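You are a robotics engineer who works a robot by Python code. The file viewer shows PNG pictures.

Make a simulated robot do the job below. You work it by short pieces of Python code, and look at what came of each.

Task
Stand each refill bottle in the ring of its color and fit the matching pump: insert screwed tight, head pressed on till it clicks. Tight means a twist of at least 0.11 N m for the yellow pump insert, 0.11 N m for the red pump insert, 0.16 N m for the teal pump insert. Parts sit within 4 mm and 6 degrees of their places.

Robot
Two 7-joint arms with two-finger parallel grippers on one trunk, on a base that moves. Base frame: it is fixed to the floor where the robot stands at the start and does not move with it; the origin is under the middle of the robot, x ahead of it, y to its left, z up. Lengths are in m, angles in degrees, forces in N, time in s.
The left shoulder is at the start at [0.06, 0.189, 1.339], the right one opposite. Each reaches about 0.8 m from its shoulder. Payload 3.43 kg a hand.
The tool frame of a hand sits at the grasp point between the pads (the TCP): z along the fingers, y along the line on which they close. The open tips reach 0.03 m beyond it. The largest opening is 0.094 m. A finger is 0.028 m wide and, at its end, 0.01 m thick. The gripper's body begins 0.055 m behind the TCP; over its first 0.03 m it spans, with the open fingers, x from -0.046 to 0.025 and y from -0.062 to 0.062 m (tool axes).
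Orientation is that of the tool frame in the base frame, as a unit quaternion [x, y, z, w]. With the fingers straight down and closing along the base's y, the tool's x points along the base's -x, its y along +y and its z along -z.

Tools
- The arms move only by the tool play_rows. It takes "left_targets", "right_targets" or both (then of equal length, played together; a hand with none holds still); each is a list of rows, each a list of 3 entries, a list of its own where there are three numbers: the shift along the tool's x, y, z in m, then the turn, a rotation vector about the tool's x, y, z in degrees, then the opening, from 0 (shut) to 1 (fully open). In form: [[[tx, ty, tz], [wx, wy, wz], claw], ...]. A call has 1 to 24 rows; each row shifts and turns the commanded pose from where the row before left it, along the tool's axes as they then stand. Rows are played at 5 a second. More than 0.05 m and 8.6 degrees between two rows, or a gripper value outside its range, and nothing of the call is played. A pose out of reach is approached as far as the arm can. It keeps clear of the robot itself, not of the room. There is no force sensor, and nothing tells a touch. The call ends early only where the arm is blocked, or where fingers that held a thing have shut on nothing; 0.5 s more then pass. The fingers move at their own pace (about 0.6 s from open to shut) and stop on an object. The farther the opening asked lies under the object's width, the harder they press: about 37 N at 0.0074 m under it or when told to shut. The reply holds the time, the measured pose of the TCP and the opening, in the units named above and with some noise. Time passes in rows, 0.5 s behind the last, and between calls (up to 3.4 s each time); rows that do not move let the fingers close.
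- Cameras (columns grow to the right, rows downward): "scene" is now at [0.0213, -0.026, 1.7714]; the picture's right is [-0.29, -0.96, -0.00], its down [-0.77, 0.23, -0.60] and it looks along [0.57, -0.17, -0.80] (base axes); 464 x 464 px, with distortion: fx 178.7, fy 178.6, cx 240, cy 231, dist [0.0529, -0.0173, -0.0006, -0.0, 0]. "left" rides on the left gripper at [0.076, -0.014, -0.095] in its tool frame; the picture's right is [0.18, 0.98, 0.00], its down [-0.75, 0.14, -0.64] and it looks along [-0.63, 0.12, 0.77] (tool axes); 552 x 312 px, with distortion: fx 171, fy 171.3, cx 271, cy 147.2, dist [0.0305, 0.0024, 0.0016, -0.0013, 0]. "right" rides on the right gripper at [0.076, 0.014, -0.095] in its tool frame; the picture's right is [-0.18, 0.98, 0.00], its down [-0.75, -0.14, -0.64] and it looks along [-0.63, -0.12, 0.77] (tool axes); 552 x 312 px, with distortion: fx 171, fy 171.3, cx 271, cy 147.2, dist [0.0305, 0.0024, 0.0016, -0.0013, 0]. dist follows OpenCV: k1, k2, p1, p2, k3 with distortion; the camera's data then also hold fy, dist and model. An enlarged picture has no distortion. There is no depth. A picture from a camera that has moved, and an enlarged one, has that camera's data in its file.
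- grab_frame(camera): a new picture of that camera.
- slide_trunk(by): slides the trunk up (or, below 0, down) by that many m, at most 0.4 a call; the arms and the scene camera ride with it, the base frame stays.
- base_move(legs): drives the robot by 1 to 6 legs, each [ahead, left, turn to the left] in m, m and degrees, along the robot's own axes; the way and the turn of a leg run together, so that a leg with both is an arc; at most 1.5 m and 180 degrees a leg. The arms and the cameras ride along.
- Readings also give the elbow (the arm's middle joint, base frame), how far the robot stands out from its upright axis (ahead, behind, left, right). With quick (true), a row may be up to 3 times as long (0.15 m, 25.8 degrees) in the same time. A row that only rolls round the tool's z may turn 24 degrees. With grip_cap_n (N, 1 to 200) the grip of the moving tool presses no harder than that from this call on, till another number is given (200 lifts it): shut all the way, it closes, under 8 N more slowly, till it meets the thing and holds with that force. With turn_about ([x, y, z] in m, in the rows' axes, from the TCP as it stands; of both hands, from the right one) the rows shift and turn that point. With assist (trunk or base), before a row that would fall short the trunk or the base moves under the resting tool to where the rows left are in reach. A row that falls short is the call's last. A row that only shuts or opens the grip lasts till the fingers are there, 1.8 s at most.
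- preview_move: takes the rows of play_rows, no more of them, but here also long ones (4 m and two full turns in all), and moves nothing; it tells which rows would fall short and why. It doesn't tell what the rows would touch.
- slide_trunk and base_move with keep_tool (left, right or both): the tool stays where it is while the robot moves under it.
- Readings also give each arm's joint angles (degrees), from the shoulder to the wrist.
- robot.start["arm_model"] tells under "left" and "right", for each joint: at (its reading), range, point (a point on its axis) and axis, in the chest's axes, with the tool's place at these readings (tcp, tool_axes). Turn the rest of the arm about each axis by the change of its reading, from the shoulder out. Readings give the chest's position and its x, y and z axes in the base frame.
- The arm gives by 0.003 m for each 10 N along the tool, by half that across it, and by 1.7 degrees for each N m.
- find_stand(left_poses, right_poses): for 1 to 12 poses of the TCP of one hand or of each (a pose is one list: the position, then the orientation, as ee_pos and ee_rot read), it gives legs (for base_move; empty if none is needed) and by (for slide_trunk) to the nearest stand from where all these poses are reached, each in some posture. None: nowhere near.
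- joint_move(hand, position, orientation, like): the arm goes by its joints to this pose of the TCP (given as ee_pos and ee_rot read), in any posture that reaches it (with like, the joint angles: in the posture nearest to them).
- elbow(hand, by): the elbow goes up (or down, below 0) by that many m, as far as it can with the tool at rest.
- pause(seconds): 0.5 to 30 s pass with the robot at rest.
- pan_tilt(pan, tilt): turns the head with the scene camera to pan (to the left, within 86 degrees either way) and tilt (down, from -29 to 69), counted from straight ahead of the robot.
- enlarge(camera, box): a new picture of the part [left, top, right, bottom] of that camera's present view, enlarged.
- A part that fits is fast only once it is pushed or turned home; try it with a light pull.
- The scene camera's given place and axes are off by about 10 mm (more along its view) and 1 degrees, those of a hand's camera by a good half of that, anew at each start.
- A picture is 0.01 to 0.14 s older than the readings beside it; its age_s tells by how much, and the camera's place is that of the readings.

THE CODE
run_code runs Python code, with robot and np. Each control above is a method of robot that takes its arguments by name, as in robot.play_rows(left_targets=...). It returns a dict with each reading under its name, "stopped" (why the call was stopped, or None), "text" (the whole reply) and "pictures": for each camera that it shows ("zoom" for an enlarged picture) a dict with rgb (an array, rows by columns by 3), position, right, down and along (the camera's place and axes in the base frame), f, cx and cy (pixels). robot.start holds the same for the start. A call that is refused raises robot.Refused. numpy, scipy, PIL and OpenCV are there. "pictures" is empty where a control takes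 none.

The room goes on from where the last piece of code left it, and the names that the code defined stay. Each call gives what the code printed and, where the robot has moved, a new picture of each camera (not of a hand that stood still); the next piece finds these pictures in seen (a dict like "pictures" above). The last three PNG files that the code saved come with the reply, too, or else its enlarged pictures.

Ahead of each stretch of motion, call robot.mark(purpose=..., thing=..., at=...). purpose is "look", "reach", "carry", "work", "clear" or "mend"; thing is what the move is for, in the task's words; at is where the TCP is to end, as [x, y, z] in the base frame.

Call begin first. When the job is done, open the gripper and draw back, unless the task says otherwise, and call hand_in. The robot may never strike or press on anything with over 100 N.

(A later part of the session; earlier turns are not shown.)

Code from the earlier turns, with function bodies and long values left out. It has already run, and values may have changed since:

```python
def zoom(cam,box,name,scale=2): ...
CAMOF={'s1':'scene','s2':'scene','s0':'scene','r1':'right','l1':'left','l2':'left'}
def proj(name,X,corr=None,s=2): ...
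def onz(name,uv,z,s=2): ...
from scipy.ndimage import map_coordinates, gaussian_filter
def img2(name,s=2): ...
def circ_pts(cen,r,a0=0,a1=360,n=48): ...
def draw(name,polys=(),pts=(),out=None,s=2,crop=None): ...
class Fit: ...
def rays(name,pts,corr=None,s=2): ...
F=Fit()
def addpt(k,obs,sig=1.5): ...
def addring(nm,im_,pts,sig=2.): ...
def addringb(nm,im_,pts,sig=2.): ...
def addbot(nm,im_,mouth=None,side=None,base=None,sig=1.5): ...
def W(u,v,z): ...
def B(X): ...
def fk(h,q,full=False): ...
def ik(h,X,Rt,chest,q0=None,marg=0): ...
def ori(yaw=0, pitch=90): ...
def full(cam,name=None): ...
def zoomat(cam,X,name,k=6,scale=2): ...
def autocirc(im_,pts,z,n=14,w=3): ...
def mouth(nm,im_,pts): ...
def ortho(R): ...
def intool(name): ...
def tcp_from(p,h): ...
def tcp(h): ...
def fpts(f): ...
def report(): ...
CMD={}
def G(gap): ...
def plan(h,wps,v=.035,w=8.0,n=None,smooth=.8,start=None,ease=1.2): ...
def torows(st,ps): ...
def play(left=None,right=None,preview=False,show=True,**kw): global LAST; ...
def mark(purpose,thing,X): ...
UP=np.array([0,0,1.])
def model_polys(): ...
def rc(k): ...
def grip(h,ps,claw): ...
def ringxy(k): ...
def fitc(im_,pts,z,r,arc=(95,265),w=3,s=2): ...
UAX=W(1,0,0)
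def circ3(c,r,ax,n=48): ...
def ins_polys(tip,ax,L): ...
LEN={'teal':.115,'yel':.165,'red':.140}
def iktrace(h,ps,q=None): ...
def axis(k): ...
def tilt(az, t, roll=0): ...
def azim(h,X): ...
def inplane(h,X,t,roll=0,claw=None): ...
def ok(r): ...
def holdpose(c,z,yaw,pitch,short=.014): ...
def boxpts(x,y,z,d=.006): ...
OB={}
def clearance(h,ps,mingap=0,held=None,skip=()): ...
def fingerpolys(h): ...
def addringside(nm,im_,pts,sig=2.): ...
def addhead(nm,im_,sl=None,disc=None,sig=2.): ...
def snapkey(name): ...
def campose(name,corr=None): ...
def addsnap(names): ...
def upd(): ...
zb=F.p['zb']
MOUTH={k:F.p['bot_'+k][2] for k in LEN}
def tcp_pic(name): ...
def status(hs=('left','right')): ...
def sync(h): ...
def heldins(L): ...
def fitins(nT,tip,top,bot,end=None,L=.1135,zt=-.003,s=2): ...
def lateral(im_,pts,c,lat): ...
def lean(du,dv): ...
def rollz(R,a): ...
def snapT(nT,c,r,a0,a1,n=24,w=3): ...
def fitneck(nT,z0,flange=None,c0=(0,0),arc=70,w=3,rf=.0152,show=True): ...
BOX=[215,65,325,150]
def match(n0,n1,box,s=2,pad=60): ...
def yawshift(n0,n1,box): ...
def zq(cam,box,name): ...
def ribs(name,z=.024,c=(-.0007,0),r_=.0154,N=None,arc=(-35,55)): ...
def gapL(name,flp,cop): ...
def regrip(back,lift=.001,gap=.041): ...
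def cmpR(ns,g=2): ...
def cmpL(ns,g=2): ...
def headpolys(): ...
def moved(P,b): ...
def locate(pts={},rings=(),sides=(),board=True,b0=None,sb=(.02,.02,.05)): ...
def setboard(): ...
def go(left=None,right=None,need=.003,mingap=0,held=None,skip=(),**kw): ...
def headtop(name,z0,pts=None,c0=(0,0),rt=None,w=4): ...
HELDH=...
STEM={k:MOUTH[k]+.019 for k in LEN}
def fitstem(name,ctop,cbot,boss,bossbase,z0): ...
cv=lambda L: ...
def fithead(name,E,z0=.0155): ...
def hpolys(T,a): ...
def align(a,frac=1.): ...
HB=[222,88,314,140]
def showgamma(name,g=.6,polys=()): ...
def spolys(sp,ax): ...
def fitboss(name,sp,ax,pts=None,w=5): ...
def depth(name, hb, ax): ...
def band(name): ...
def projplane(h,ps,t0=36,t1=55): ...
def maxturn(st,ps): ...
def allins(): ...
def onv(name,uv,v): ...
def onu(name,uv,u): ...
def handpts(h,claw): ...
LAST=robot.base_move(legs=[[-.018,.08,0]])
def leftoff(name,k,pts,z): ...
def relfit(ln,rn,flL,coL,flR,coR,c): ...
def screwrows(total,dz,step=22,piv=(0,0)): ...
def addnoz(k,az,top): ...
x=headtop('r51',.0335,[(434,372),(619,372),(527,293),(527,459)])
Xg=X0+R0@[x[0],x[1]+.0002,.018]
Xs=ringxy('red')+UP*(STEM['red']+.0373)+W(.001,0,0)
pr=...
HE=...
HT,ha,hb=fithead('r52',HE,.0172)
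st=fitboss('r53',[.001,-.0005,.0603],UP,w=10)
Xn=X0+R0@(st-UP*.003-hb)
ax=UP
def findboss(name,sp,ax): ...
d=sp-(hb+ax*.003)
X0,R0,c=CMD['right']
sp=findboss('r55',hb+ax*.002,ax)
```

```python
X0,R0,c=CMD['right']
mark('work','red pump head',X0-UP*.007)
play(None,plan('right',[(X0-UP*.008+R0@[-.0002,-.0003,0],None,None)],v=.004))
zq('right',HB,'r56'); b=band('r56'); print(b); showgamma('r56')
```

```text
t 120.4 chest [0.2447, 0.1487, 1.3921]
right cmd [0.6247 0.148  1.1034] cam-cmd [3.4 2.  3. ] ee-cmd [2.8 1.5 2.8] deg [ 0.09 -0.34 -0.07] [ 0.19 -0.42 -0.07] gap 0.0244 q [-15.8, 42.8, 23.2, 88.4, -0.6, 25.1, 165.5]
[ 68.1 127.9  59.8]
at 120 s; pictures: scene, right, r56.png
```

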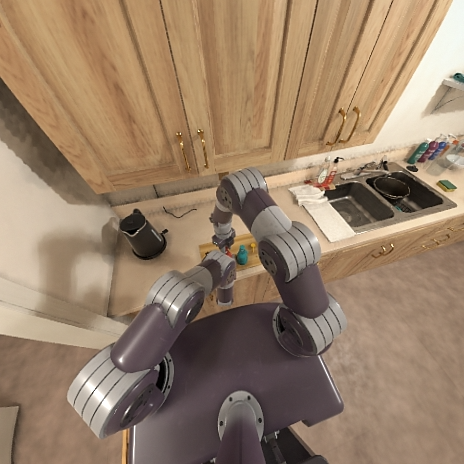

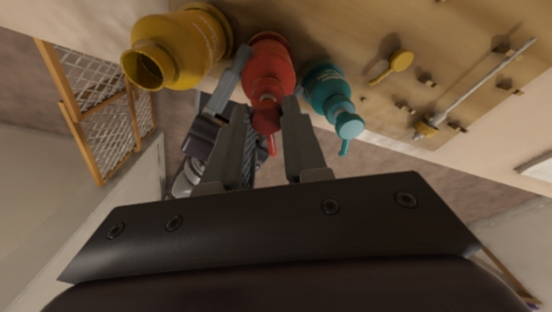

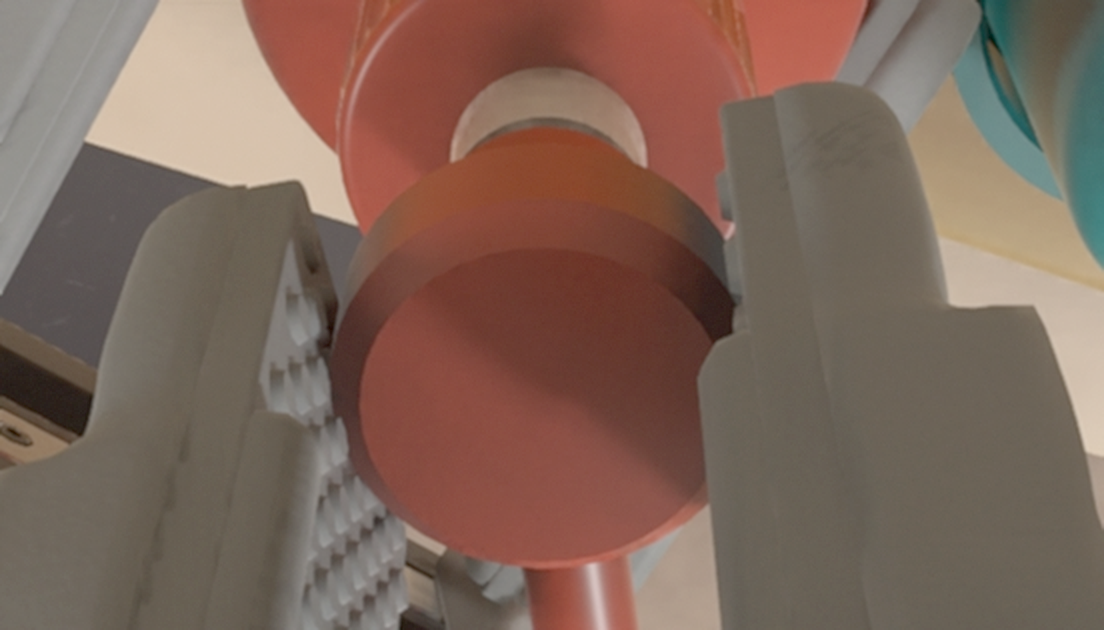

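```python
X0,R0,c=CMD['right']
play(None,plan('right',[(X0-UP*.008+W(.0007,.0003,0),None,None)],v=.004))
zq('right',HB,'r57'); b=band('r57'); print(b); showgamma('r57')
```

```text
t 121.4 chest [0.243, 0.1474, 1.392]
right cmd [0.6254 0.1483 1.0954] cam-cmd [2.3 1.2 6.8] ee-cmd [2.7 2.9 7.4] deg [-0.02 -0.42 -0.18] [ 0.19 -0.42 -0.07] gap 0.0244 q [-15.7, 43.7, 23.2, 87.7, -0.6, 24.9, 165.5]
[ 91.8 128.5  36.7]
at 121 s; pictures: scene, right, r57.png
```

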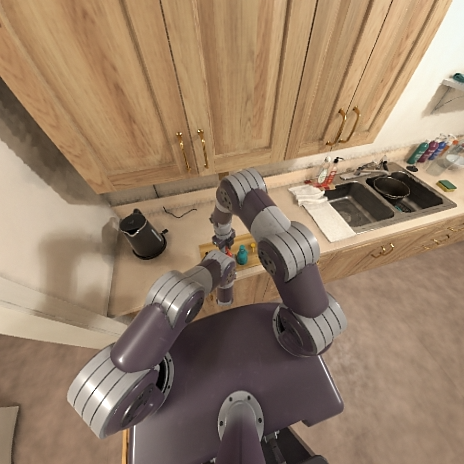

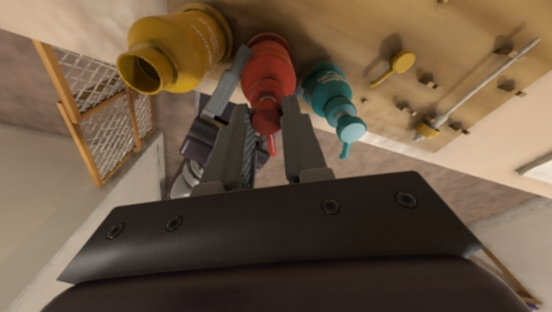

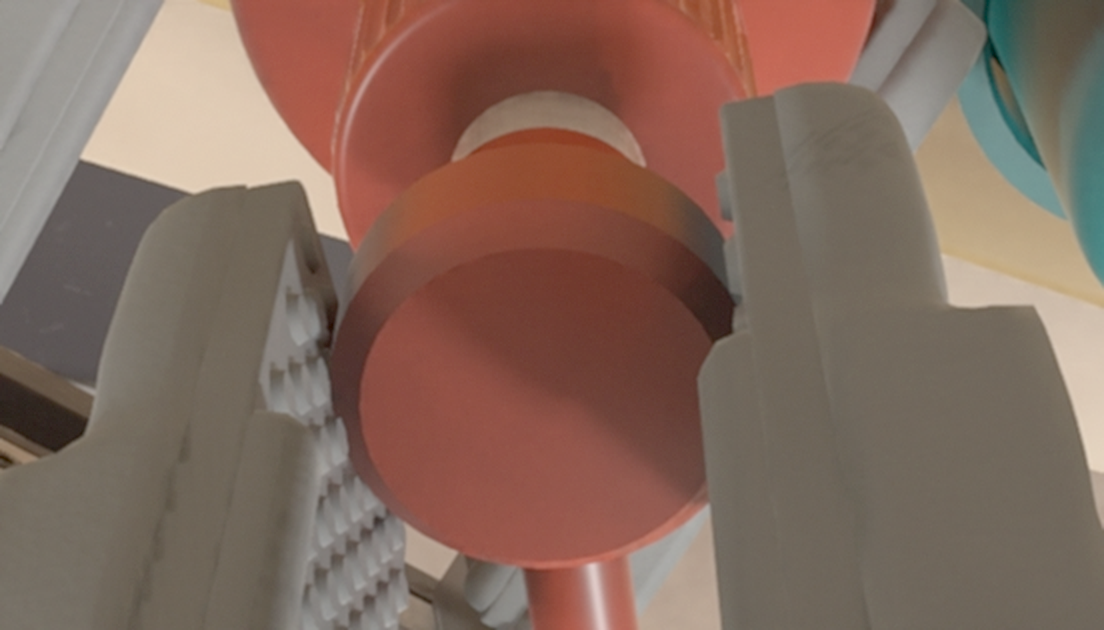

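```python
X0,R0,c=CMD['right']; zt=(tcp('right')[0][2]+LAST['right_ee_pos'][2])/2
play(None,[[X0-UP*.002,R0,c]]); zq('right',HB,'r58'); b=band('r58'); print(b)
assert b[2]>35.5
X0=CMD['right'][0]
play(None,plan('right',[(np.r_[X0[:2],zt+.005]+W(.0012,.001,0),None,None)],v=.005))
zq('right',HB,'r59'); print(band('r59')); showgamma('r59'); status(['left'])
```

```text
t 121.8 chest [0.2429, 0.1475, 1.3919]
right cmd [0.6254 0.1483 1.0934] cam-cmd [3.2 1.  8.6] ee-cmd [2.5 3.1 9.3] deg [ 0.05 -0.57 -0.11] [-0.02 -0.52 -0.07] gap 0.0244 q [-15.7, 43.6, 23.3, 87.8, -0.7, 24.7, 165.6]
[ 92.2 128.7  36.5]
t 123.0 chest [0.2451, 0.1475, 1.3913]
right cmd [0.6266 0.1493 1.1075] cam-cmd [ 0.7  0.4 -3.1] ee-cmd [ 1.   1.2 -2.9] deg [-0.16  0.03 -0.07] [-0.12 -0.06 -0.07] gap 0.0244 q [-15.9, 43.3, 23.1, 87.9, -0.8, 25.7, 165.8]
[ 90.1 128.5  38.4]
left cmd [0.6159 0.1552 1.0006] cam-cmd [-1.5 -0.3 -0.4] ee-cmd [-0.6  0.6  1.7] deg [-0.05  0.11 -0.03] [-0.07  0.07  0.19] gap 0.0566 q [-47.2, 79.9, 33.3, 74.2, 32.2, -82.1, 4.2]
at 123 s; pictures: scene, r59.png
```

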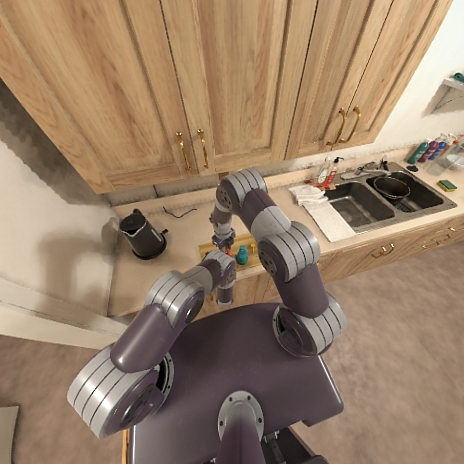

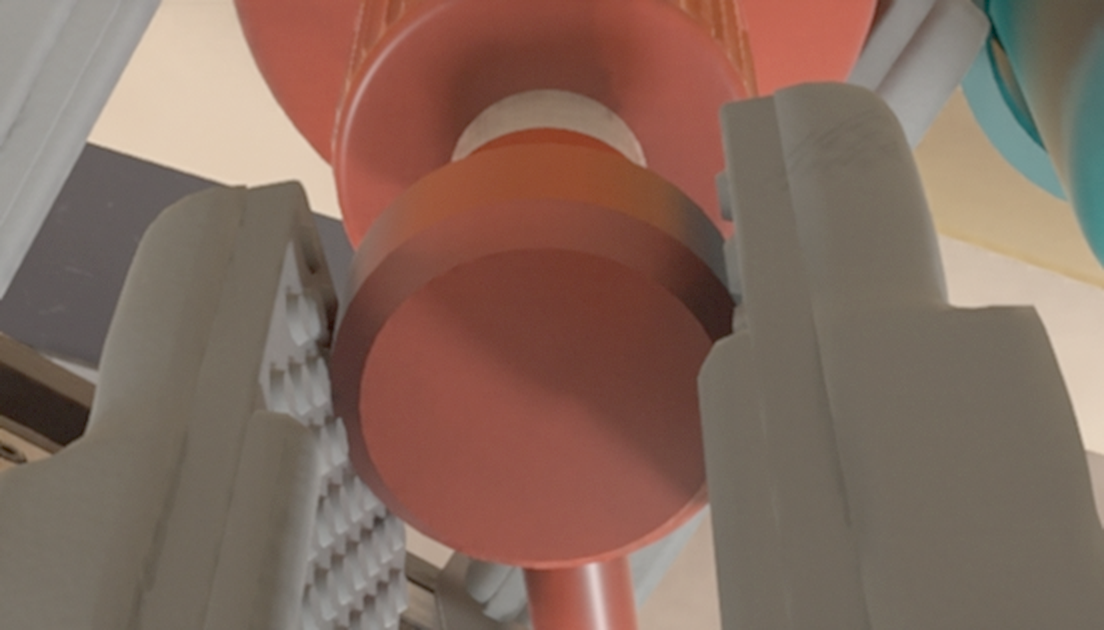

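```python
OB['top_red']=(ringxy('red')[:2],.0135,1.09); addnoz('red',206,1.085)
CMD['right'][0]=CMD['right'][0]+W(.001,.0008,-.0005)
X0,R0,c=CMD['right']
p0=[[X0-UP*.003,R0,0],[X0-UP*.003,R0,G(.046)]]
iy=B(F.p['yel_stem']); print(iy)
wr=[(X0+UP*.042,ori(-140),None),inplane('right',W(.617,.05,1.14),6,-115),inplane('right',W(.603,-.035,1.10),22,-82),inplane('right',W(.588,-.10,1.05),40,-48),(W(.571,iy[1],.985),ori(0,30),G(.047))]
pr=projplane('right',plan('right',wr,v=.03,w=7.8,smooth=.45,ease=1.6,start=p0[-1])); print(len(pr),maxturn(p0[-1],pr))
XL,RL,c=CMD['left']
pl0=[[XL,RL,0],[XL,RL,G(.068)]]
pl=[pl0[-1]]*2+plan('left',[(XL-RL[:,2]*.03,ori(-15,18),None),(W(.553,.174,1.027),ori(-15,26),None)],v=.012,smooth=.4,ease=2,start=pl0[-1])
assert len(pr)<=24 and maxturn(p0[-1],pr)<8.6 and clearance('right',pr,.046)>.005 and clearance('left',pl,.068)>.003 and ok(play(pl,pr,preview=True))
mark('clear','red pump head',X0+UP*.04); play(pl0,p0,show=False)
mark('reach','yellow pump insert',W(iy[0]+.004,iy[1],.9405)); go(pl,pr)
LEN2=['yel']
zoom('right',[170,40,370,135],'r60');CAMOF['r60']='right'; draw('r60',allins(),out='r60')
zoomat('left',ringxy('red')+UP*1.062,'l41',6)
zoom('left',[110,20,460,220],'l42');CAMOF['l42']='left'; draw('l42',[circ_pts(*rc(k)) for k in LEN],out='l42')
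```

```text
[ 0.5967 -0.1479  0.9405]
23 8.598560797005508
right clear mm {'stem_red': (15.8, 1), 'top_red': (9.2, 1), 'noz0_red': (17.2, 1), 'noz1_red': (18.4, 2)}
left clear mm {'body_teal': (12.8, 1), 'body_yel': (4.2, 1), 'neck_yel': (15.7, 1), 'body_red': (4.0, 5), 'neck_red': (17.5, 5), 'top_red': (19.5, 5), 'noz0_red': (16.5, 6), 'noz1_red': (11.0, 7), 'noz2_red': (5.4, 7), 'noz3_red': (1.3, 8)}
Traceback (most recent call last):
  File "code94", line 12, in <module>
    assert len(pr)<=24 and maxturn(p0[-1],pr)<8.6 and clearance('right',pr,.046)>.005 and clearance('left',pl,.068)>.003 and ok(play(pl,pr,preview=True))
           ^^^^^^^^^^^^^^^^^^^^^^^^^^^^^^^^^^^^^^^^^^^^^^^^^^^^^^^^^^^^^^^^^^^^^^^^^^^^^^^^^^^^^^^^^^^^^^^^^^^^^^^^^^^^^^^^^^^^^^^^^^^^^^^^^^^^^^^^^^^^^^
AssertionError
at 123 s; pictures: none, as the robot has not moved
```

```python
pl=[pl0[-1]]*2+plan('left',[(XL-RL[:,2]*.036-UP*.004,ori(-15,14),None),(W(.553,.174,1.025),ori(-15,25),None)],v=.012,smooth=.4,ease=2,start=pl0[-1])
assert clearance('left',pl,.068)>.003 and ok(play(pl,pr,preview=True))
mark('clear','red pump head',X0+UP*.04); play(pl0,p0,show=False)
mark('reach','yellow pump insert',W(iy[0]+.004,iy[1],.9405)); go(pl,pr)
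LEN2=['yel']
zoom('right',[170,40,370,135],'r60');CAMOF['r60']='right'; draw('r60',allins(),out='r60')
zoomat('left',ringxy('red')+UP*1.062,'l41',6)
zoom('left',[110,20,460,220],'l42');CAMOF['l42']='left'; draw('l42',[circ_pts(*rc(k)) for k in LEN],out='l42')
```

```text
left clear mm {'body_teal': (12.8, 1), 'body_yel': (4.2, 5), 'neck_yel': (15.7, 5), 'body_red': (4.0, 4), 'neck_red': (17.5, 4), 'top_red': (19.5, 4), 'noz0_red': (16.7, 6), 'noz1_red': (11.2, 7), 'noz2_red': (5.6, 7), 'noz3_red': (1.5, 8)}
Traceback (most recent call last):
  File "code95", line 3, in <module>
    assert clearance('left',pl,.068)>.003 and ok(play(pl,pr,preview=True))
           ^^^^^^^^^^^^^^^^^^^^^^^^^^^^^^^^^^^^^^^^^^^^^^^^^^^^^^^^^^^^^^^
AssertionError
at 123 s; pictures: none, as the robot has not moved
```

```python
def clearance(h,ps,mingap=0,held=None,skip=()):
    best={}; seq=[CMD[h]]+list(ps)
    for i,(a,b) in enumerate(zip(seq,seq[1:])):
        for f in(.33,.67,1):
            X=a[0]*(1-f)+b[0]*f; R=ortho(a[1]*(1-f)+b[1]*f); P=handpts(h,max(b[2],G(mingap)))
            if held is not None: P=np.concatenate([P,held])
            P=P@R.T+X; D={}
            for k,(c,r_,top) in OB.items():
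                if k in skip: continue
                dr_=np.linalg.norm(P[:,:2]-c,axis=1)-r_; dz=P[:,2]-top
                if k.startswith('noz'): dz=np.maximum(dz,top-.018-P[:,2])
                D[k]=(dr_,dz)
            u=P@UAX; D['counter']=(.545-u,P[:,2]-(zb-.008)); D['board']=(.574-u,P[:,2]-zb)
            for k,(a_,b_) in D.items():
                d=np.where((a_>0)&(b_>0),np.hypot(a_,b_),np.maximum(a_,b_)).min()
                if d<best.get(k,(1,))[0]: best[k]=(d,i+1)
    print(h,'clear mm',{k:(round(float(v[0]*1000),1),v[1]) for k,v in best.items() if v[0]<.02}); return min(v[0] for v in best.values())
assert clearance('left',pl,.068)>.003 and ok(play(pl,pr,preview=True))
mark('clear','red pump head',X0+UP*.04); play(pl0,p0,show=False)
mark('reach','yellow pump insert',W(iy[0]+.004,iy[1],.9405)); go(pl,pr)
LEN2=['yel']
zoom('right',[170,40,370,135],'r60');CAMOF['r60']='right'; draw('r60',allins(),out='r60')
zoomat('left',ringxy('red')+UP*1.062,'l41',6)
zoom('left',[110,20,460,220],'l42');CAMOF['l42']='left'; draw('l42',[circ_pts(*rc(k)) for k in LEN],out='l42')
```

```text
left clear mm {'body_teal': (12.8, 1), 'body_yel': (4.2, 1), 'neck_yel': (15.7, 1), 'body_red': (4.0, 4), 'neck_red': (17.5, 4), 'top_red': (19.5, 4)}
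every row is in reach
left clear mm {'body_teal': (12.8, 1), 'body_yel': (4.2, 1), 'neck_yel': (15.7, 1), 'body_red': (4.0, 4), 'neck_red': (17.5, 4), 'top_red': (19.5, 4)}
right clear mm {'stem_red': (15.0, 1), 'top_red': (9.2, 1), 'noz0_red': (16.8, 2), 'noz1_red': (18.0, 2)}
every row is in reach
t 128.8 chest [0.2435, 0.1471, 1.3954]
left cmd [0.553 0.174 1.025] cam-cmd [ 0.  -1.1 -0.1] ee-cmd [-0.2 -0.6  1. ] deg [0.13 0.02 0.21] [0.09 0.04 0.27] gap 0.0677 q [-53.2, 66.5, 39.6, 90.3, 35.7, -78.1, 10.6]
right cmd [ 0.571  -0.1479  0.985 ] cam-cmd [ 0.4  0.4 -2. ] ee-cmd [-0.8  0.7 -2.7] deg [ 0.08 -0.1  -0.43] [ 0.2  -0.16 -0.36] gap 0.0463 q [47.3, 65.6, 51.6, 74.1, -43.6, -68.1, -9.0]
r60 477.0 278.0 322.0 (315, 552, 3)
l41 1029.9 365.3 80.6 (315, 552, 3)
l42 272.5 254.7 199.4 (315, 552, 3)
at 129 s; pictures: scene, right, left, r60.png, l41.png, l42.png
```

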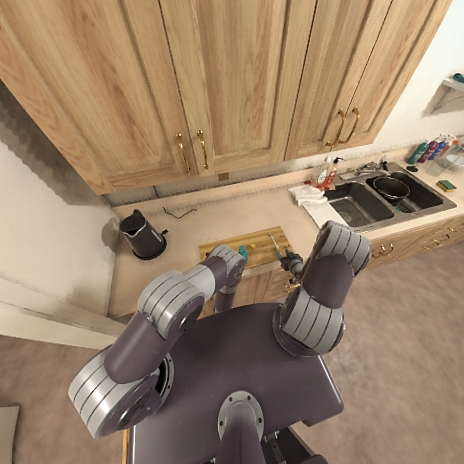

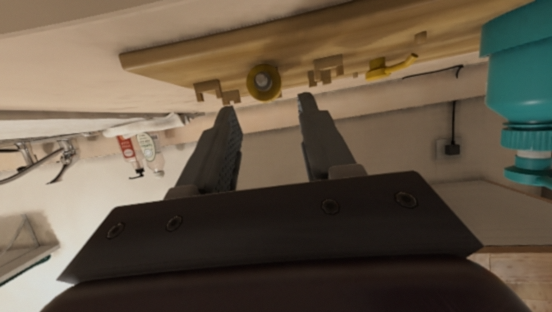

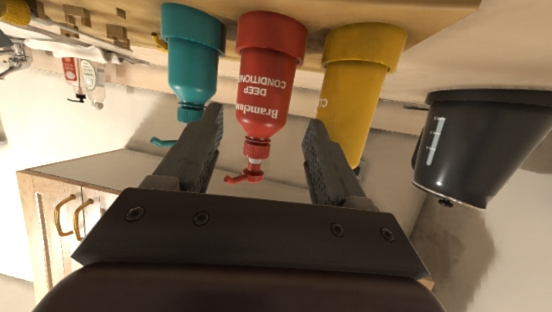

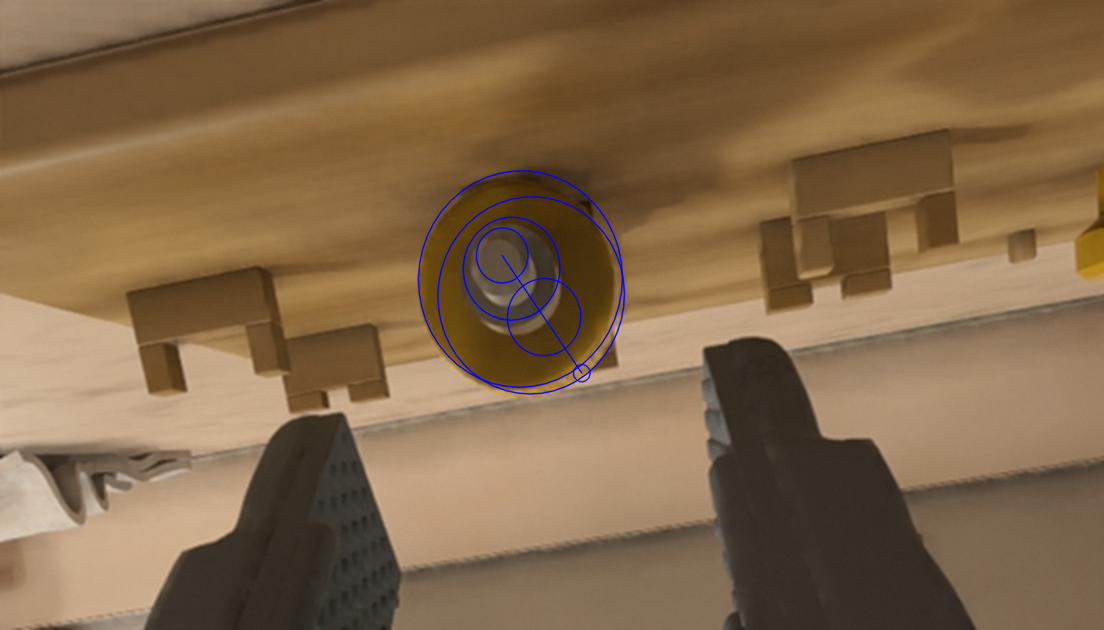

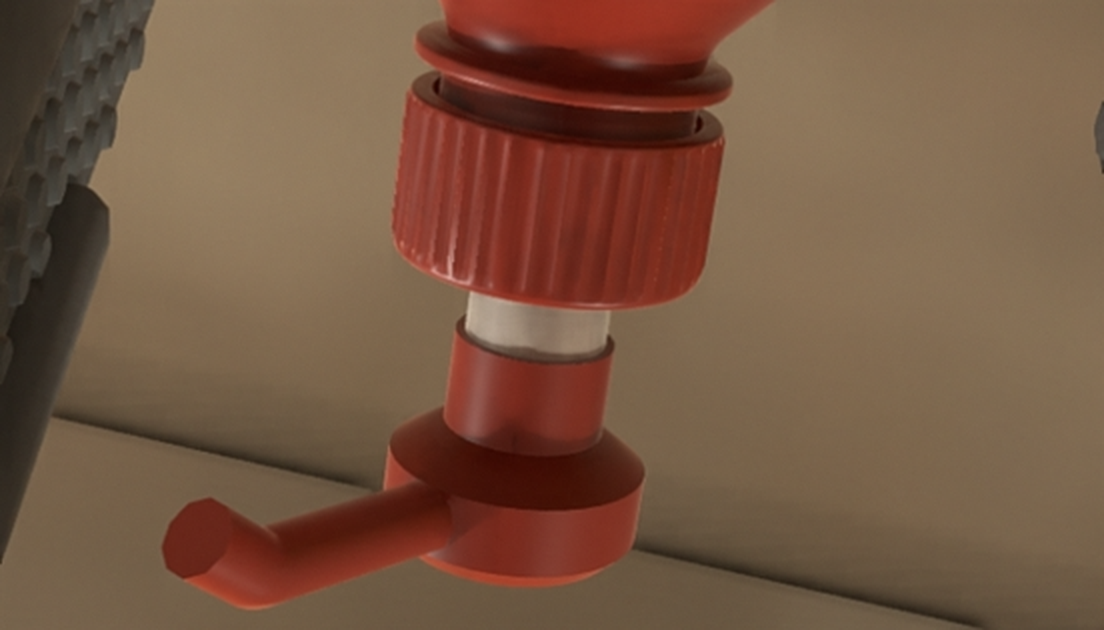

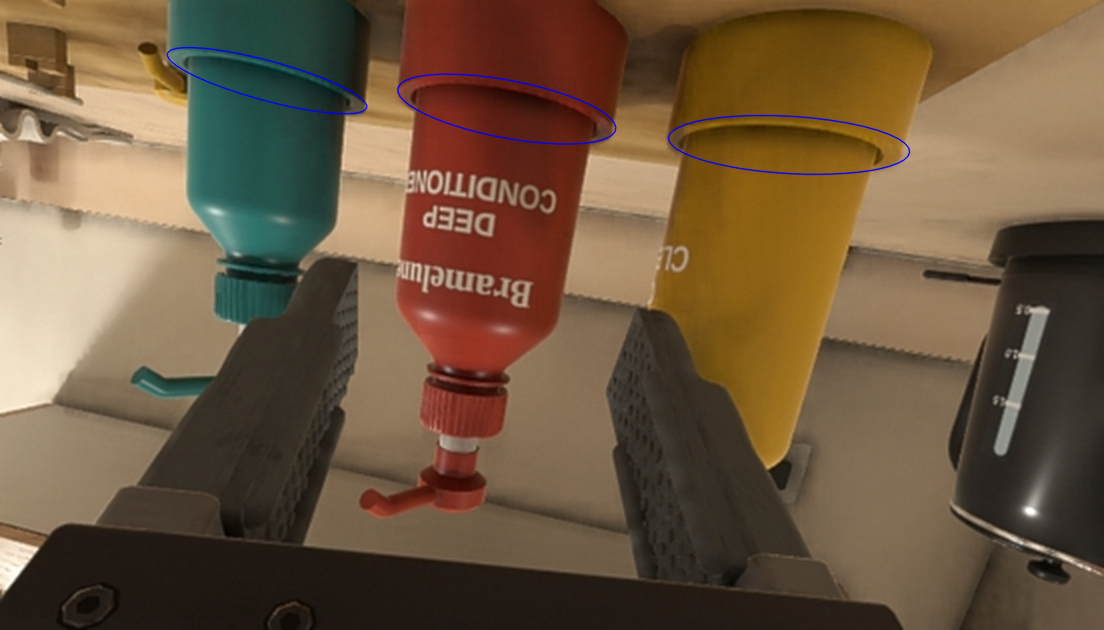

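```python
zoom('right',[470,110,552,200],'r61');CAMOF['r61']='right'
full('scene'); kc=onz('scene',(148,246),.93,1); print('kettle',B(kc)); OB['kettle']=(kc[:2],.1,1.18)
sync('left');sync('right')
gi=F.p['yel_stem']+W(.0038,0,0); gi[2]=.9408
pr=plan('right',[(gi+W(-.037,0,.006),ori(0,1),G(.046)),(gi+W(-.02,0,.001),ori(0,0),None)],v=.015,smooth=.5,ease=2,n=9)
Xh,Rh=holdpose(ringxy('yel')+W(-.0005,0,0),1.022,-58,14,.015)
pl=plan('left',[(W(.55,.235,1.032),ori(-32,20),None),(W(.572,.292,1.036),ori(-52,16),G(.066)),(Xh-Rh[:,2]*.04,ori(-58,14),None),(Xh,Rh,G(.066))],v=.02,w=6,smooth=.6,ease=2)
iktrace('left',pl)
go(pl,pr,mingap=.046,need=.0025)
zoomat('scene',W(.6,-.14,.95),'s24',8); draw('s24',allins()+fingerpolys('right'),out='s24')
zoom('left',[130,40,410,200],'l43');CAMOF['l43']='left'
print(B(LAST['left_elbow']))
```

```text
r61 623.6 -476.5 131.5 (315, 552, 3)
kettle [0.879  0.5596 0.93  ]
[0.5528 0.1766 1.0258] [-52.  66.  40.  91.  34. -79.  10.] 0.0
[0.5523 0.1867 1.0269] [-49.  66.  42.  92.  28. -83.  10.] 0.0
[0.5515 0.2037 1.0287] [-43.  66.  44.  93.  18. -90.   8.] 0.0
[0.5509 0.2234 1.0307] [-33.  67.  47.  94.   5. -96.   2.] 0.0
[0.5534 0.2418 1.0324] [-22.  67.  48.  93. -12. -98.  -6.] 0.0
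[0.5592 0.2588 1.0337] [-10.  67.  47.  92. -28. -95. -13.] 0.0
[0.5658 0.2753 1.0348] [ -0.  68.  46.  90. -43. -90. -16.] 0.0
[0.5752 0.2863 1.0356] [  6.  69.  43.  87. -54. -85. -16.] 0.0
[0.5907 0.2837 1.0352] [  7.  70.  40.  84. -60. -82. -13.] 0.0
[0.6051 0.2722 1.0327] [  5.  72.  38.  81. -60. -81. -10.] 0.0
[0.6144 0.259  1.0289] [  2.  73.  37.  79. -58. -81.  -8.] 0.0
[0.6196 0.2507 1.0264] [  1.  74.  36.  78. -56. -80.  -7.] 0.0
[0.6213 0.2479 1.0256] [  0.  74.  36.  78. -56. -80.  -7.] 0.0
left clear mm {'body_yel': (2.5, 4), 'neck_yel': (14.0, 4)}
Traceback (most recent call last):
  File "code97", line 10, in <module>
    go(pl,pr,mingap=.046,need=.0025)
    ~~^^^^^^^^^^^^^^^^^^^^^^^^^^^^^^
  File "code54", line 5, in go
    assert clearance(h,ps,mingap,held if h=='right' else None,skip)>need,'too close'
           ^^^^^^^^^^^^^^^^^^^^^^^^^^^^^^^^^^^^^^^^^^^^^^^^^^^^^^^^^^^^^
AssertionError: too close
at 129 s; pictures: r61.png
```

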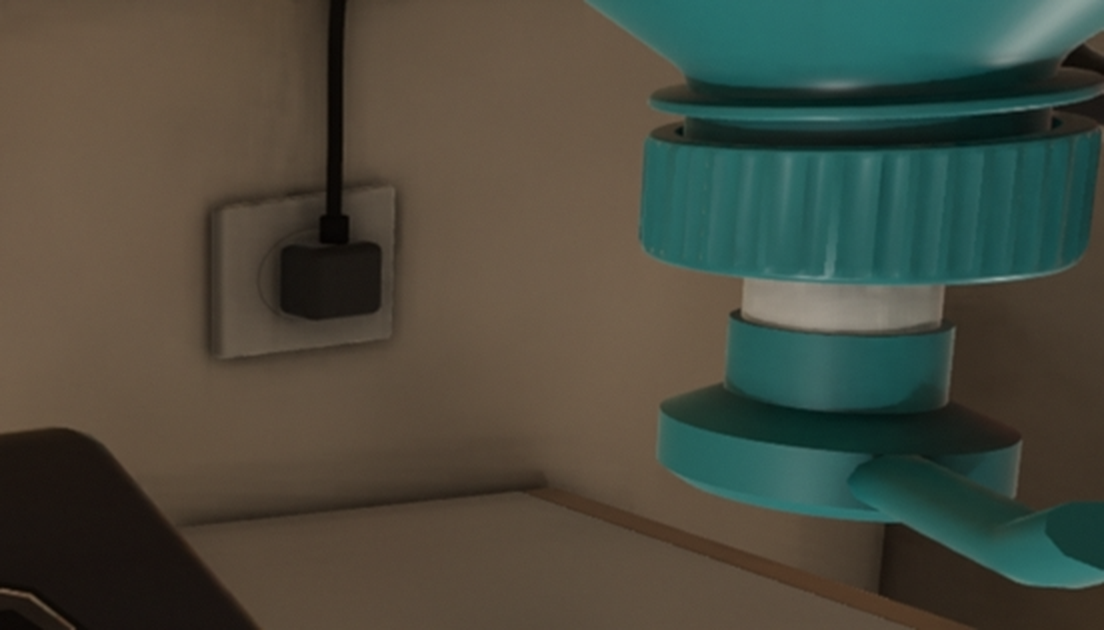

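```python
pl=plan('left',[(W(.546,.24,1.032),ori(-26,22),None),(W(.570,.295,1.036),ori(-52,16),G(.068)),(Xh-Rh[:,2]*.04,ori(-58,14),None),(Xh,Rh,G(.068))],v=.02,w=6,smooth=.6,ease=2)
assert clearance('left',pl)>.005
go(pl,pr,mingap=.046,need=.0025)
zoomat('scene',W(.6,-.14,.95),'s24',8); draw('s24',allins()+fingerpolys('right'),out='s24')
zoom('left',[130,40,410,200],'l43');CAMOF['l43']='left'
zoomat('left',W(.59,-.14,.94),'l44',6); draw('l44',allins()+fingerpolys('right'),out='l44')
print(B(LAST['left_elbow']))
```

```text
left clear mm {'body_yel': (6.4, 12), 'neck_yel': (17.9, 12)}
left clear mm {'body_yel': (6.4, 12), 'neck_yel': (17.9, 12)}
right clear mm {'ins_yel': (8.6, 9), 'counter': (11.2, 9), 'board': (3.2, 9)}
every row is in reach
t 132.1 chest [0.2446, 0.1478, 1.388]
left cmd [0.6213 0.2479 1.0256] cam-cmd [ 0.3 -1.4 -1. ] ee-cmd [-0.2 -0.9  0.1] deg [ 0.03  0.14 -0.05] [-0.1   0.2  -0.02] gap 0.0677 q [-0.1, 72.7, 37.4, 77.6, -56.0, -80.2, -6.3]
right cmd [ 0.5805 -0.1479  0.9418] cam-cmd [-1.2  1.   0.5] ee-cmd [-0.9  0.6  2.2] deg [-0.06  0.16  0.06] [-0.03  0.16 -0.  ] gap 0.0463 q [50.9, 99.8, 40.7, 44.7, -51.7, -93.1, -4.1]
s24 1433.6 -86.6 55.9 (464, 464, 3)
l43 339.2 276.9 210.4 (315, 552, 3)
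l44 1043.1 992.9 874.0 (315, 552, 3)
[0.515  0.4165 1.3493]
at 132 s; pictures: scene, right, left, s24.png, l43.png, l44.png
```

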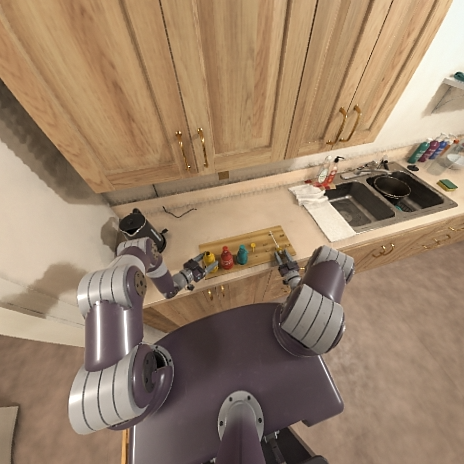

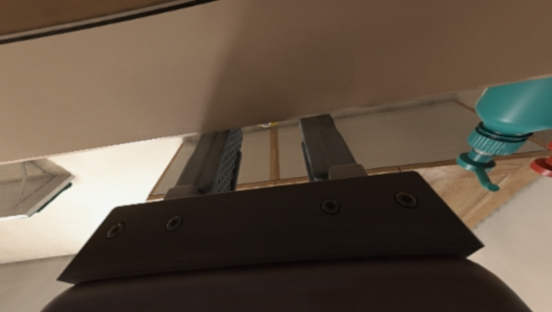

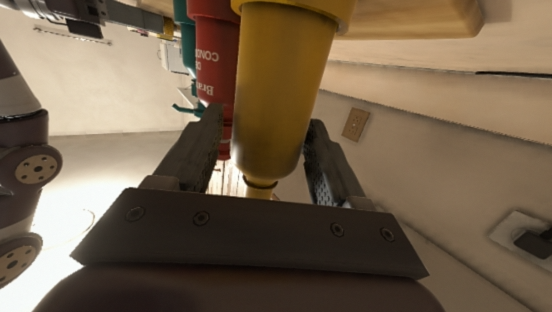

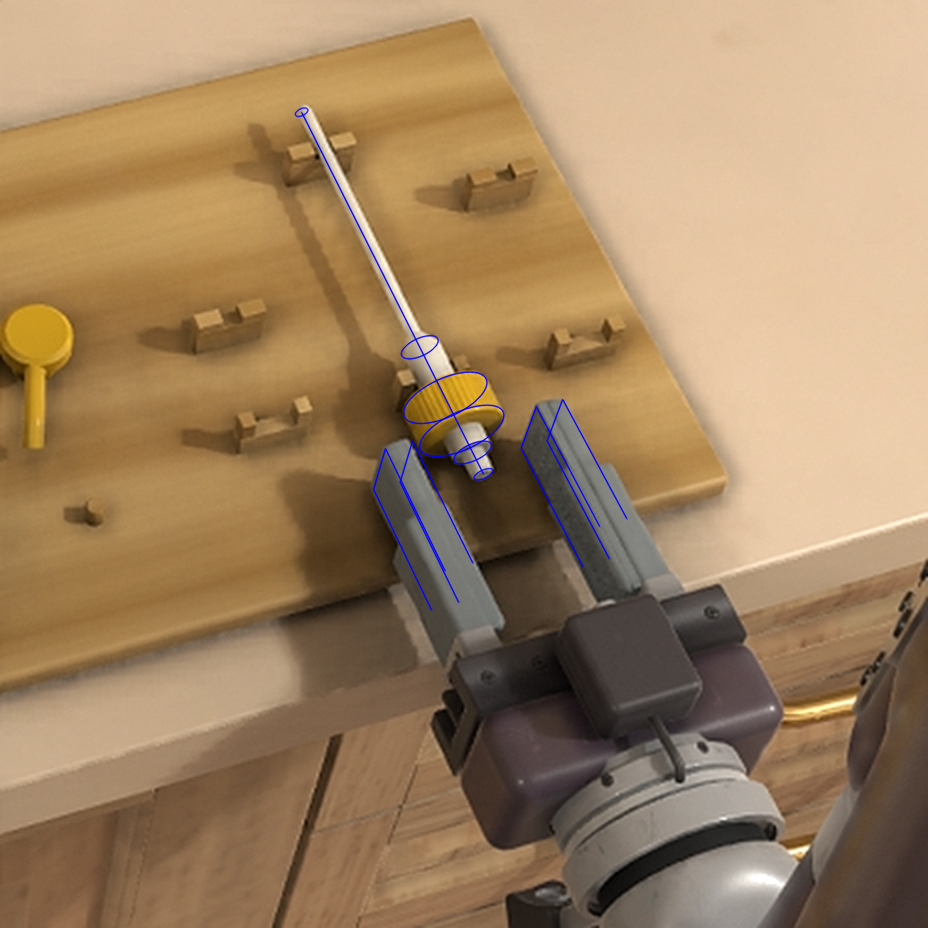

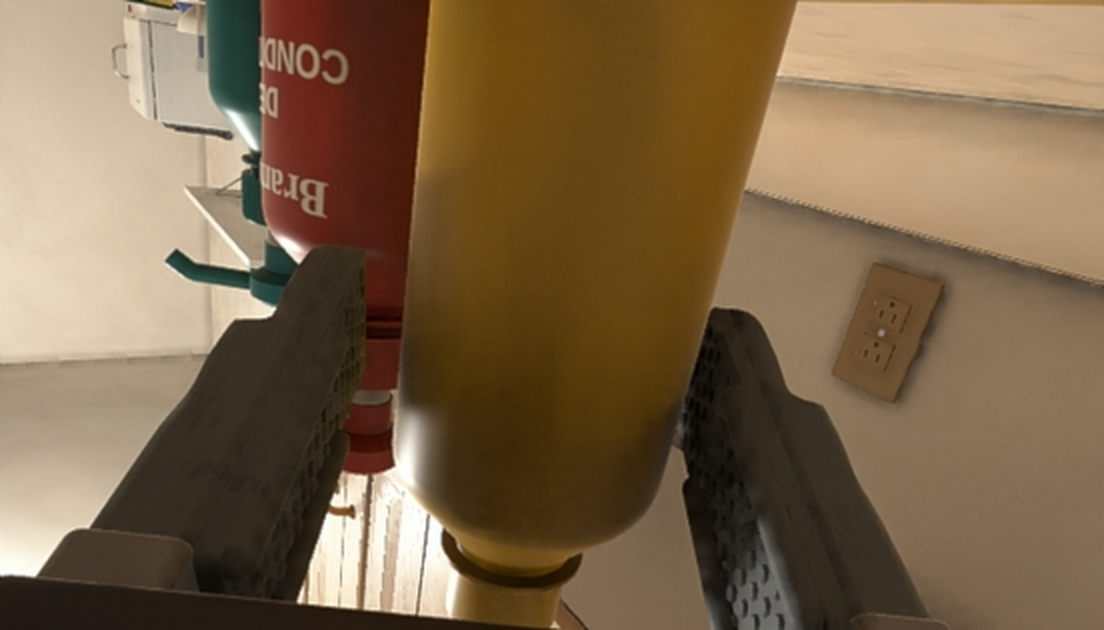

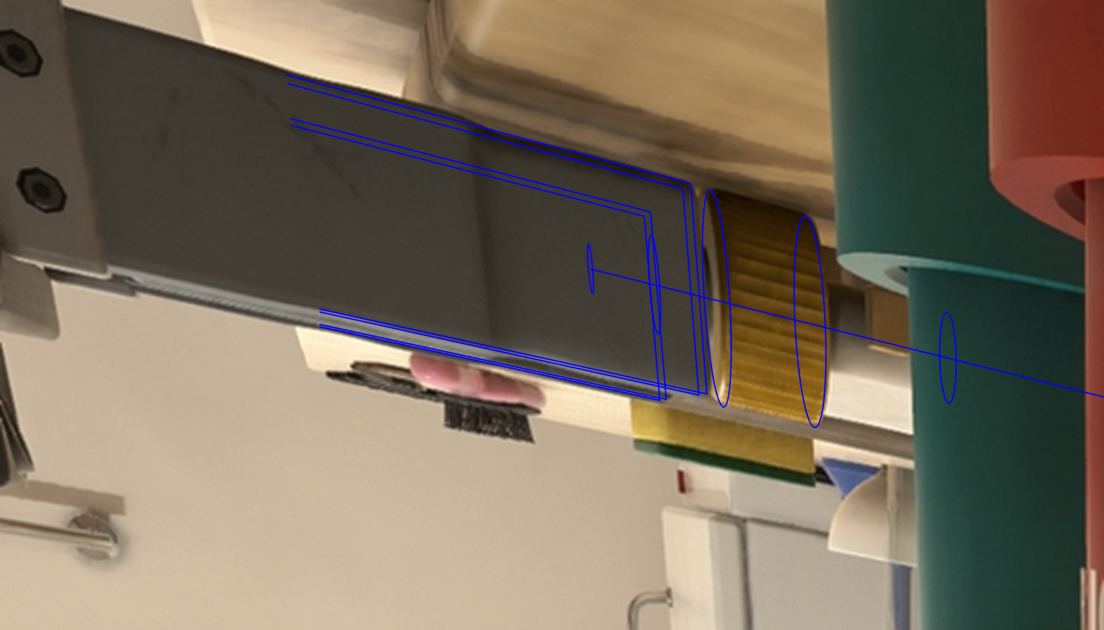

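```python
off=leftoff('l43','yel',[(425,70),(400,370),(777,75),(696,350)],1.022)
assert abs(off[1])<.004
XL,RL,c=CMD['left']; X0,R0,c=CMD['right']
pl=grip('left',plan('left',[(XL+RL[:,1]*off[1],None,None)],n=4),0)
go(pl,grip('right',plan('right',[(X0+W(.021,-.0008,-.0018),None,G(.042))],v=.01,n=4),0),mingap=.042,need=.001,grip_cap_n=20)
assert .028<LAST['right_finger_gap']<.032
zoomat('left',W(.59,-.14,.94),'l45',6)
OB.pop('ins_yel'); X0,R0,c=CMD['right']
my=ringxy('yel')+UP*MOUTH['yel']
wr=[(X0+W(-.002,0,.03),ori(0,2),None),inplane('right',W(.592,-.12,1.05),62,16),inplane('right',W(.592,-.07,1.13),38,38),inplane('right',W(.598,-.02,1.20),22,58),inplane('right',W(.61,.05,1.255),8,78),inplane('right',W(.624,.17,1.275),0,100),(my+UP*.174,ori(112),None)]
pr=projplane('right',plan('right',wr,v=.033,w=8.1,smooth=.6,ease=2)); print(len(pr),maxturn(CMD['right'],pr))
clearance('right',pr,.03,heldins(.163)); iktrace('right',pr); r=play(None,pr,preview=True)
```

```text
bottle in left tool mm [-0.7126  2.2572 13.6648] [ 1.35 26.67]
right clear mm {'ins_yel': (3.2, 5), 'counter': (2.4, 4), 'board': (1.4, 4)}
every row is in reach
t 134.5 chest [0.2449, 0.1477, 1.388]
left cmd [0.6232 0.2491 1.0256] cam-cmd [ 0.2  0.3 -0.9] ee-cmd [-0.5 -0.2  0.3] deg [ 0.04  0.1  -0.  ] [0.06 0.13 0.2 ] gap 0.0516 q [0.3, 72.6, 37.3, 77.5, -56.3, -80.0, -6.4]
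right cmd [ 0.6015 -0.1487  0.94  ] cam-cmd [-1.6  0.7  1. ] ee-cmd [-2.3  0.3  1.1] deg [0.06 0.02 0.13] [ 0.16  0.03 -0.  ] gap 0.0299 q [47.6, 101.1, 38.5, 43.0, -48.3, -91.8, -1.9]
l45 1043.1 1004.2 873.5 (315, 552, 3)
25 8.11086031133566
right clear mm {'neck_yel': (12.6, 25), 'top_red': (16.1, 21), 'counter': (4.6, 1), 'board': (1.4, 1)}
[ 0.601  -0.1485  0.9464] [ 47. 101.  38.  43. -48. -91.  -2.] 0.0
[ 0.5998 -0.1477  0.9636] [ 47.  93.  43.  49. -47. -91.  -5.] 0.0
[ 0.5983 -0.1442  0.9818] [ 45.  84.  48.  57. -43. -89. -11.] 0.0
[ 0.5971 -0.1394  0.9957] [ 43.  75.  51.  65. -37. -87. -18.] 0.0
[ 0.5958 -0.1346  1.0093] [ 39.  68.  54.  72. -29. -86. -25.] 0.0
[ 0.5945 -0.1297  1.0229] [ 34.  61.  56.  79. -20. -84. -30.] 0.0
[ 0.5933 -0.1247  1.0366] [ 29.  55.  57.  84. -10. -81. -35.] 0.0
[ 0.5923 -0.118   1.0519] [ 24.  49.  57.  90.  -3. -77. -40.] 0.0
[ 0.592  -0.1069  1.071 ] [ 22.  42.  55.  97.  -1. -70. -44.] 0.0
[ 0.592  -0.094   1.0915] [ 20.  35.  51. 104.  -1. -60. -48.] 0.0
[ 0.592  -0.0811  1.1122] [ 18.  29.  47. 109.  -0. -49. -52.] 0.0
[ 0.5926 -0.0672  1.1335] [ 16.  25.  43. 113.  -0. -38. -56.] 0.0
[ 0.5942 -0.0516  1.1558] [ 14.  20.  38. 115.  -0. -26. -60.] 0.0
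[ 0.5962 -0.0354  1.1783] [ 11.  17.  34. 116.  -0. -14. -64.] 0.0
[ 0.5986 -0.0175  1.1998] [  8.  16.  30. 115.  -1.  -2. -67.] 0.0
[0.6022 0.0044 1.2191] [  5.  15.  26. 113.   0.   9. -71.] 0.0
[0.6062 0.0278 1.2373] [  1.  15.  22. 111.   0.  19. -74.] 0.0
[0.6101 0.0534 1.2524] [ -2.  17.  20. 107.   0.  28. -77.] 0.0
[0.6139 0.0839 1.2605] [ -7.  19.  18. 104.   0.  34. -78.] 0.0
[0.6177 0.1161 1.266 ] [-11.  21.  16. 101.  -0.  39. -79.] 0.0
[0.6214 0.1484 1.2707] [-16.  24.  14.  97.  -0.  44. -81.] 0.0
[0.6247 0.1802 1.2695] [-20.  27.  13.  93.   0.  47. -83.] 0.0
[0.6274 0.2102 1.2605] [-23.  30.  12.  89.   0.  48. -85.] 0.0
[0.629  0.2293 1.2537] [-25.  33.  12.  87.   0.  48. -86.] 0.0
[0.6295 0.2356 1.2515] [-26.  34.  12.  86.   0.  48. -87.] 0.0
every row is in reach
at 134 s; pictures: scene, right, left, l45.png
```

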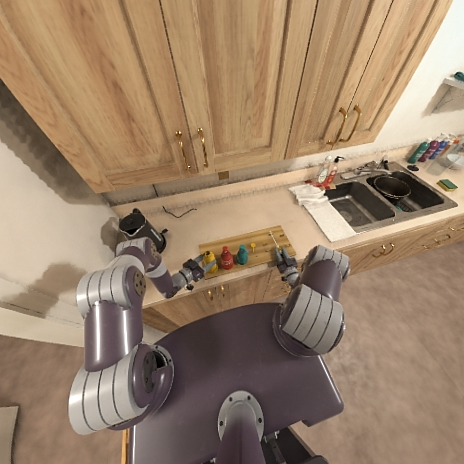

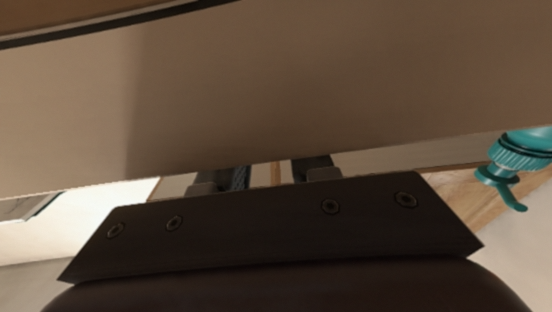

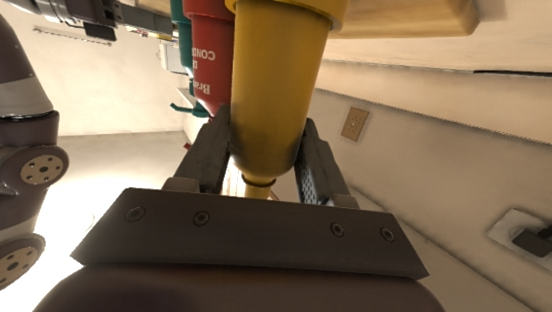

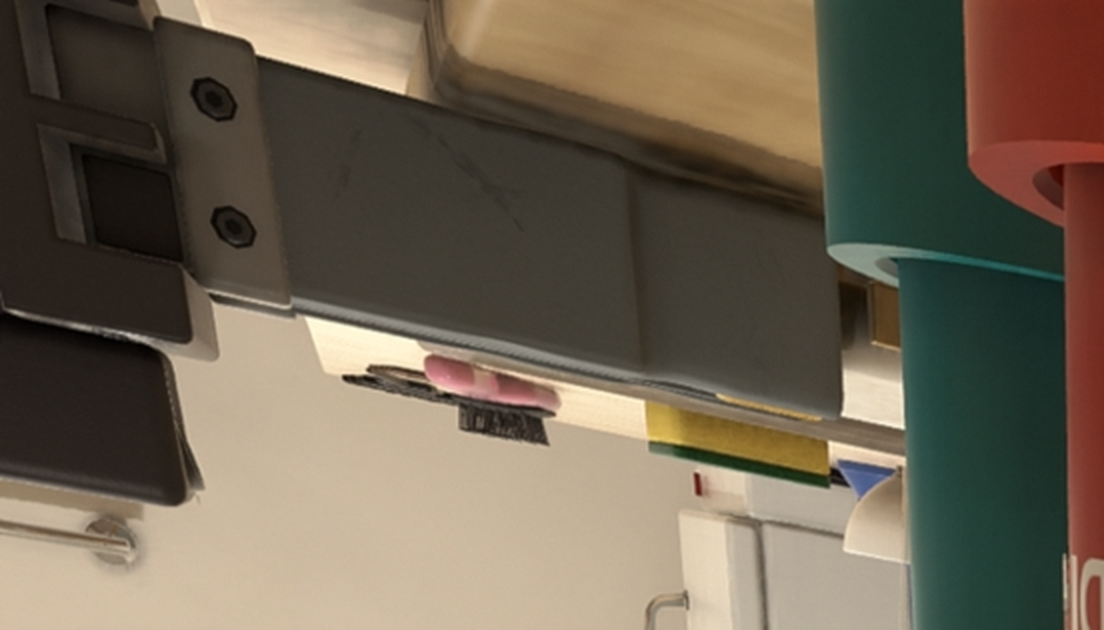

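```python
pr=projplane('right',plan('right',wr,v=.035,w=8.45,smooth=.6,ease=2)); print(len(pr),maxturn(CMD['right'],pr))
assert len(pr)<=24 and maxturn(CMD['right'],pr)<8.6
mark('carry','yellow pump insert',my+UP*.022)
go(None,pr,mingap=.03,held=heldins(.163),need=.001)
zoom('right',[190,30,365,150],'r62');CAMOF['r62']='right'
zoomat('scene',my+UP*.04,'s25',7)
```

```text
24 8.466421982083103
right clear mm {'neck_yel': (12.6, 24), 'top_red': (15.5, 20), 'counter': (4.7, 1), 'board': (1.4, 1)}
every row is in reach
t 140.2 chest [0.2458, 0.1487, 1.394]
right cmd [0.6295 0.2356 1.2515] cam-cmd [-0.8  0.   0.4] ee-cmd [-1.4  0.4  1. ] deg [ 0.21  0.16 -0.12] [ 0.04  0.11 -0.13] gap 0.0299 q [-26.2, 31.6, 14.8, 85.9, 0.2, 47.7, -86.4]
r62 454.0 258.7 307.0 (315, 552, 3)
s25 1242.2 459.8 96.9 (464, 464, 3)
at 140 s; pictures: scene, right, r62.png, s25.png
```

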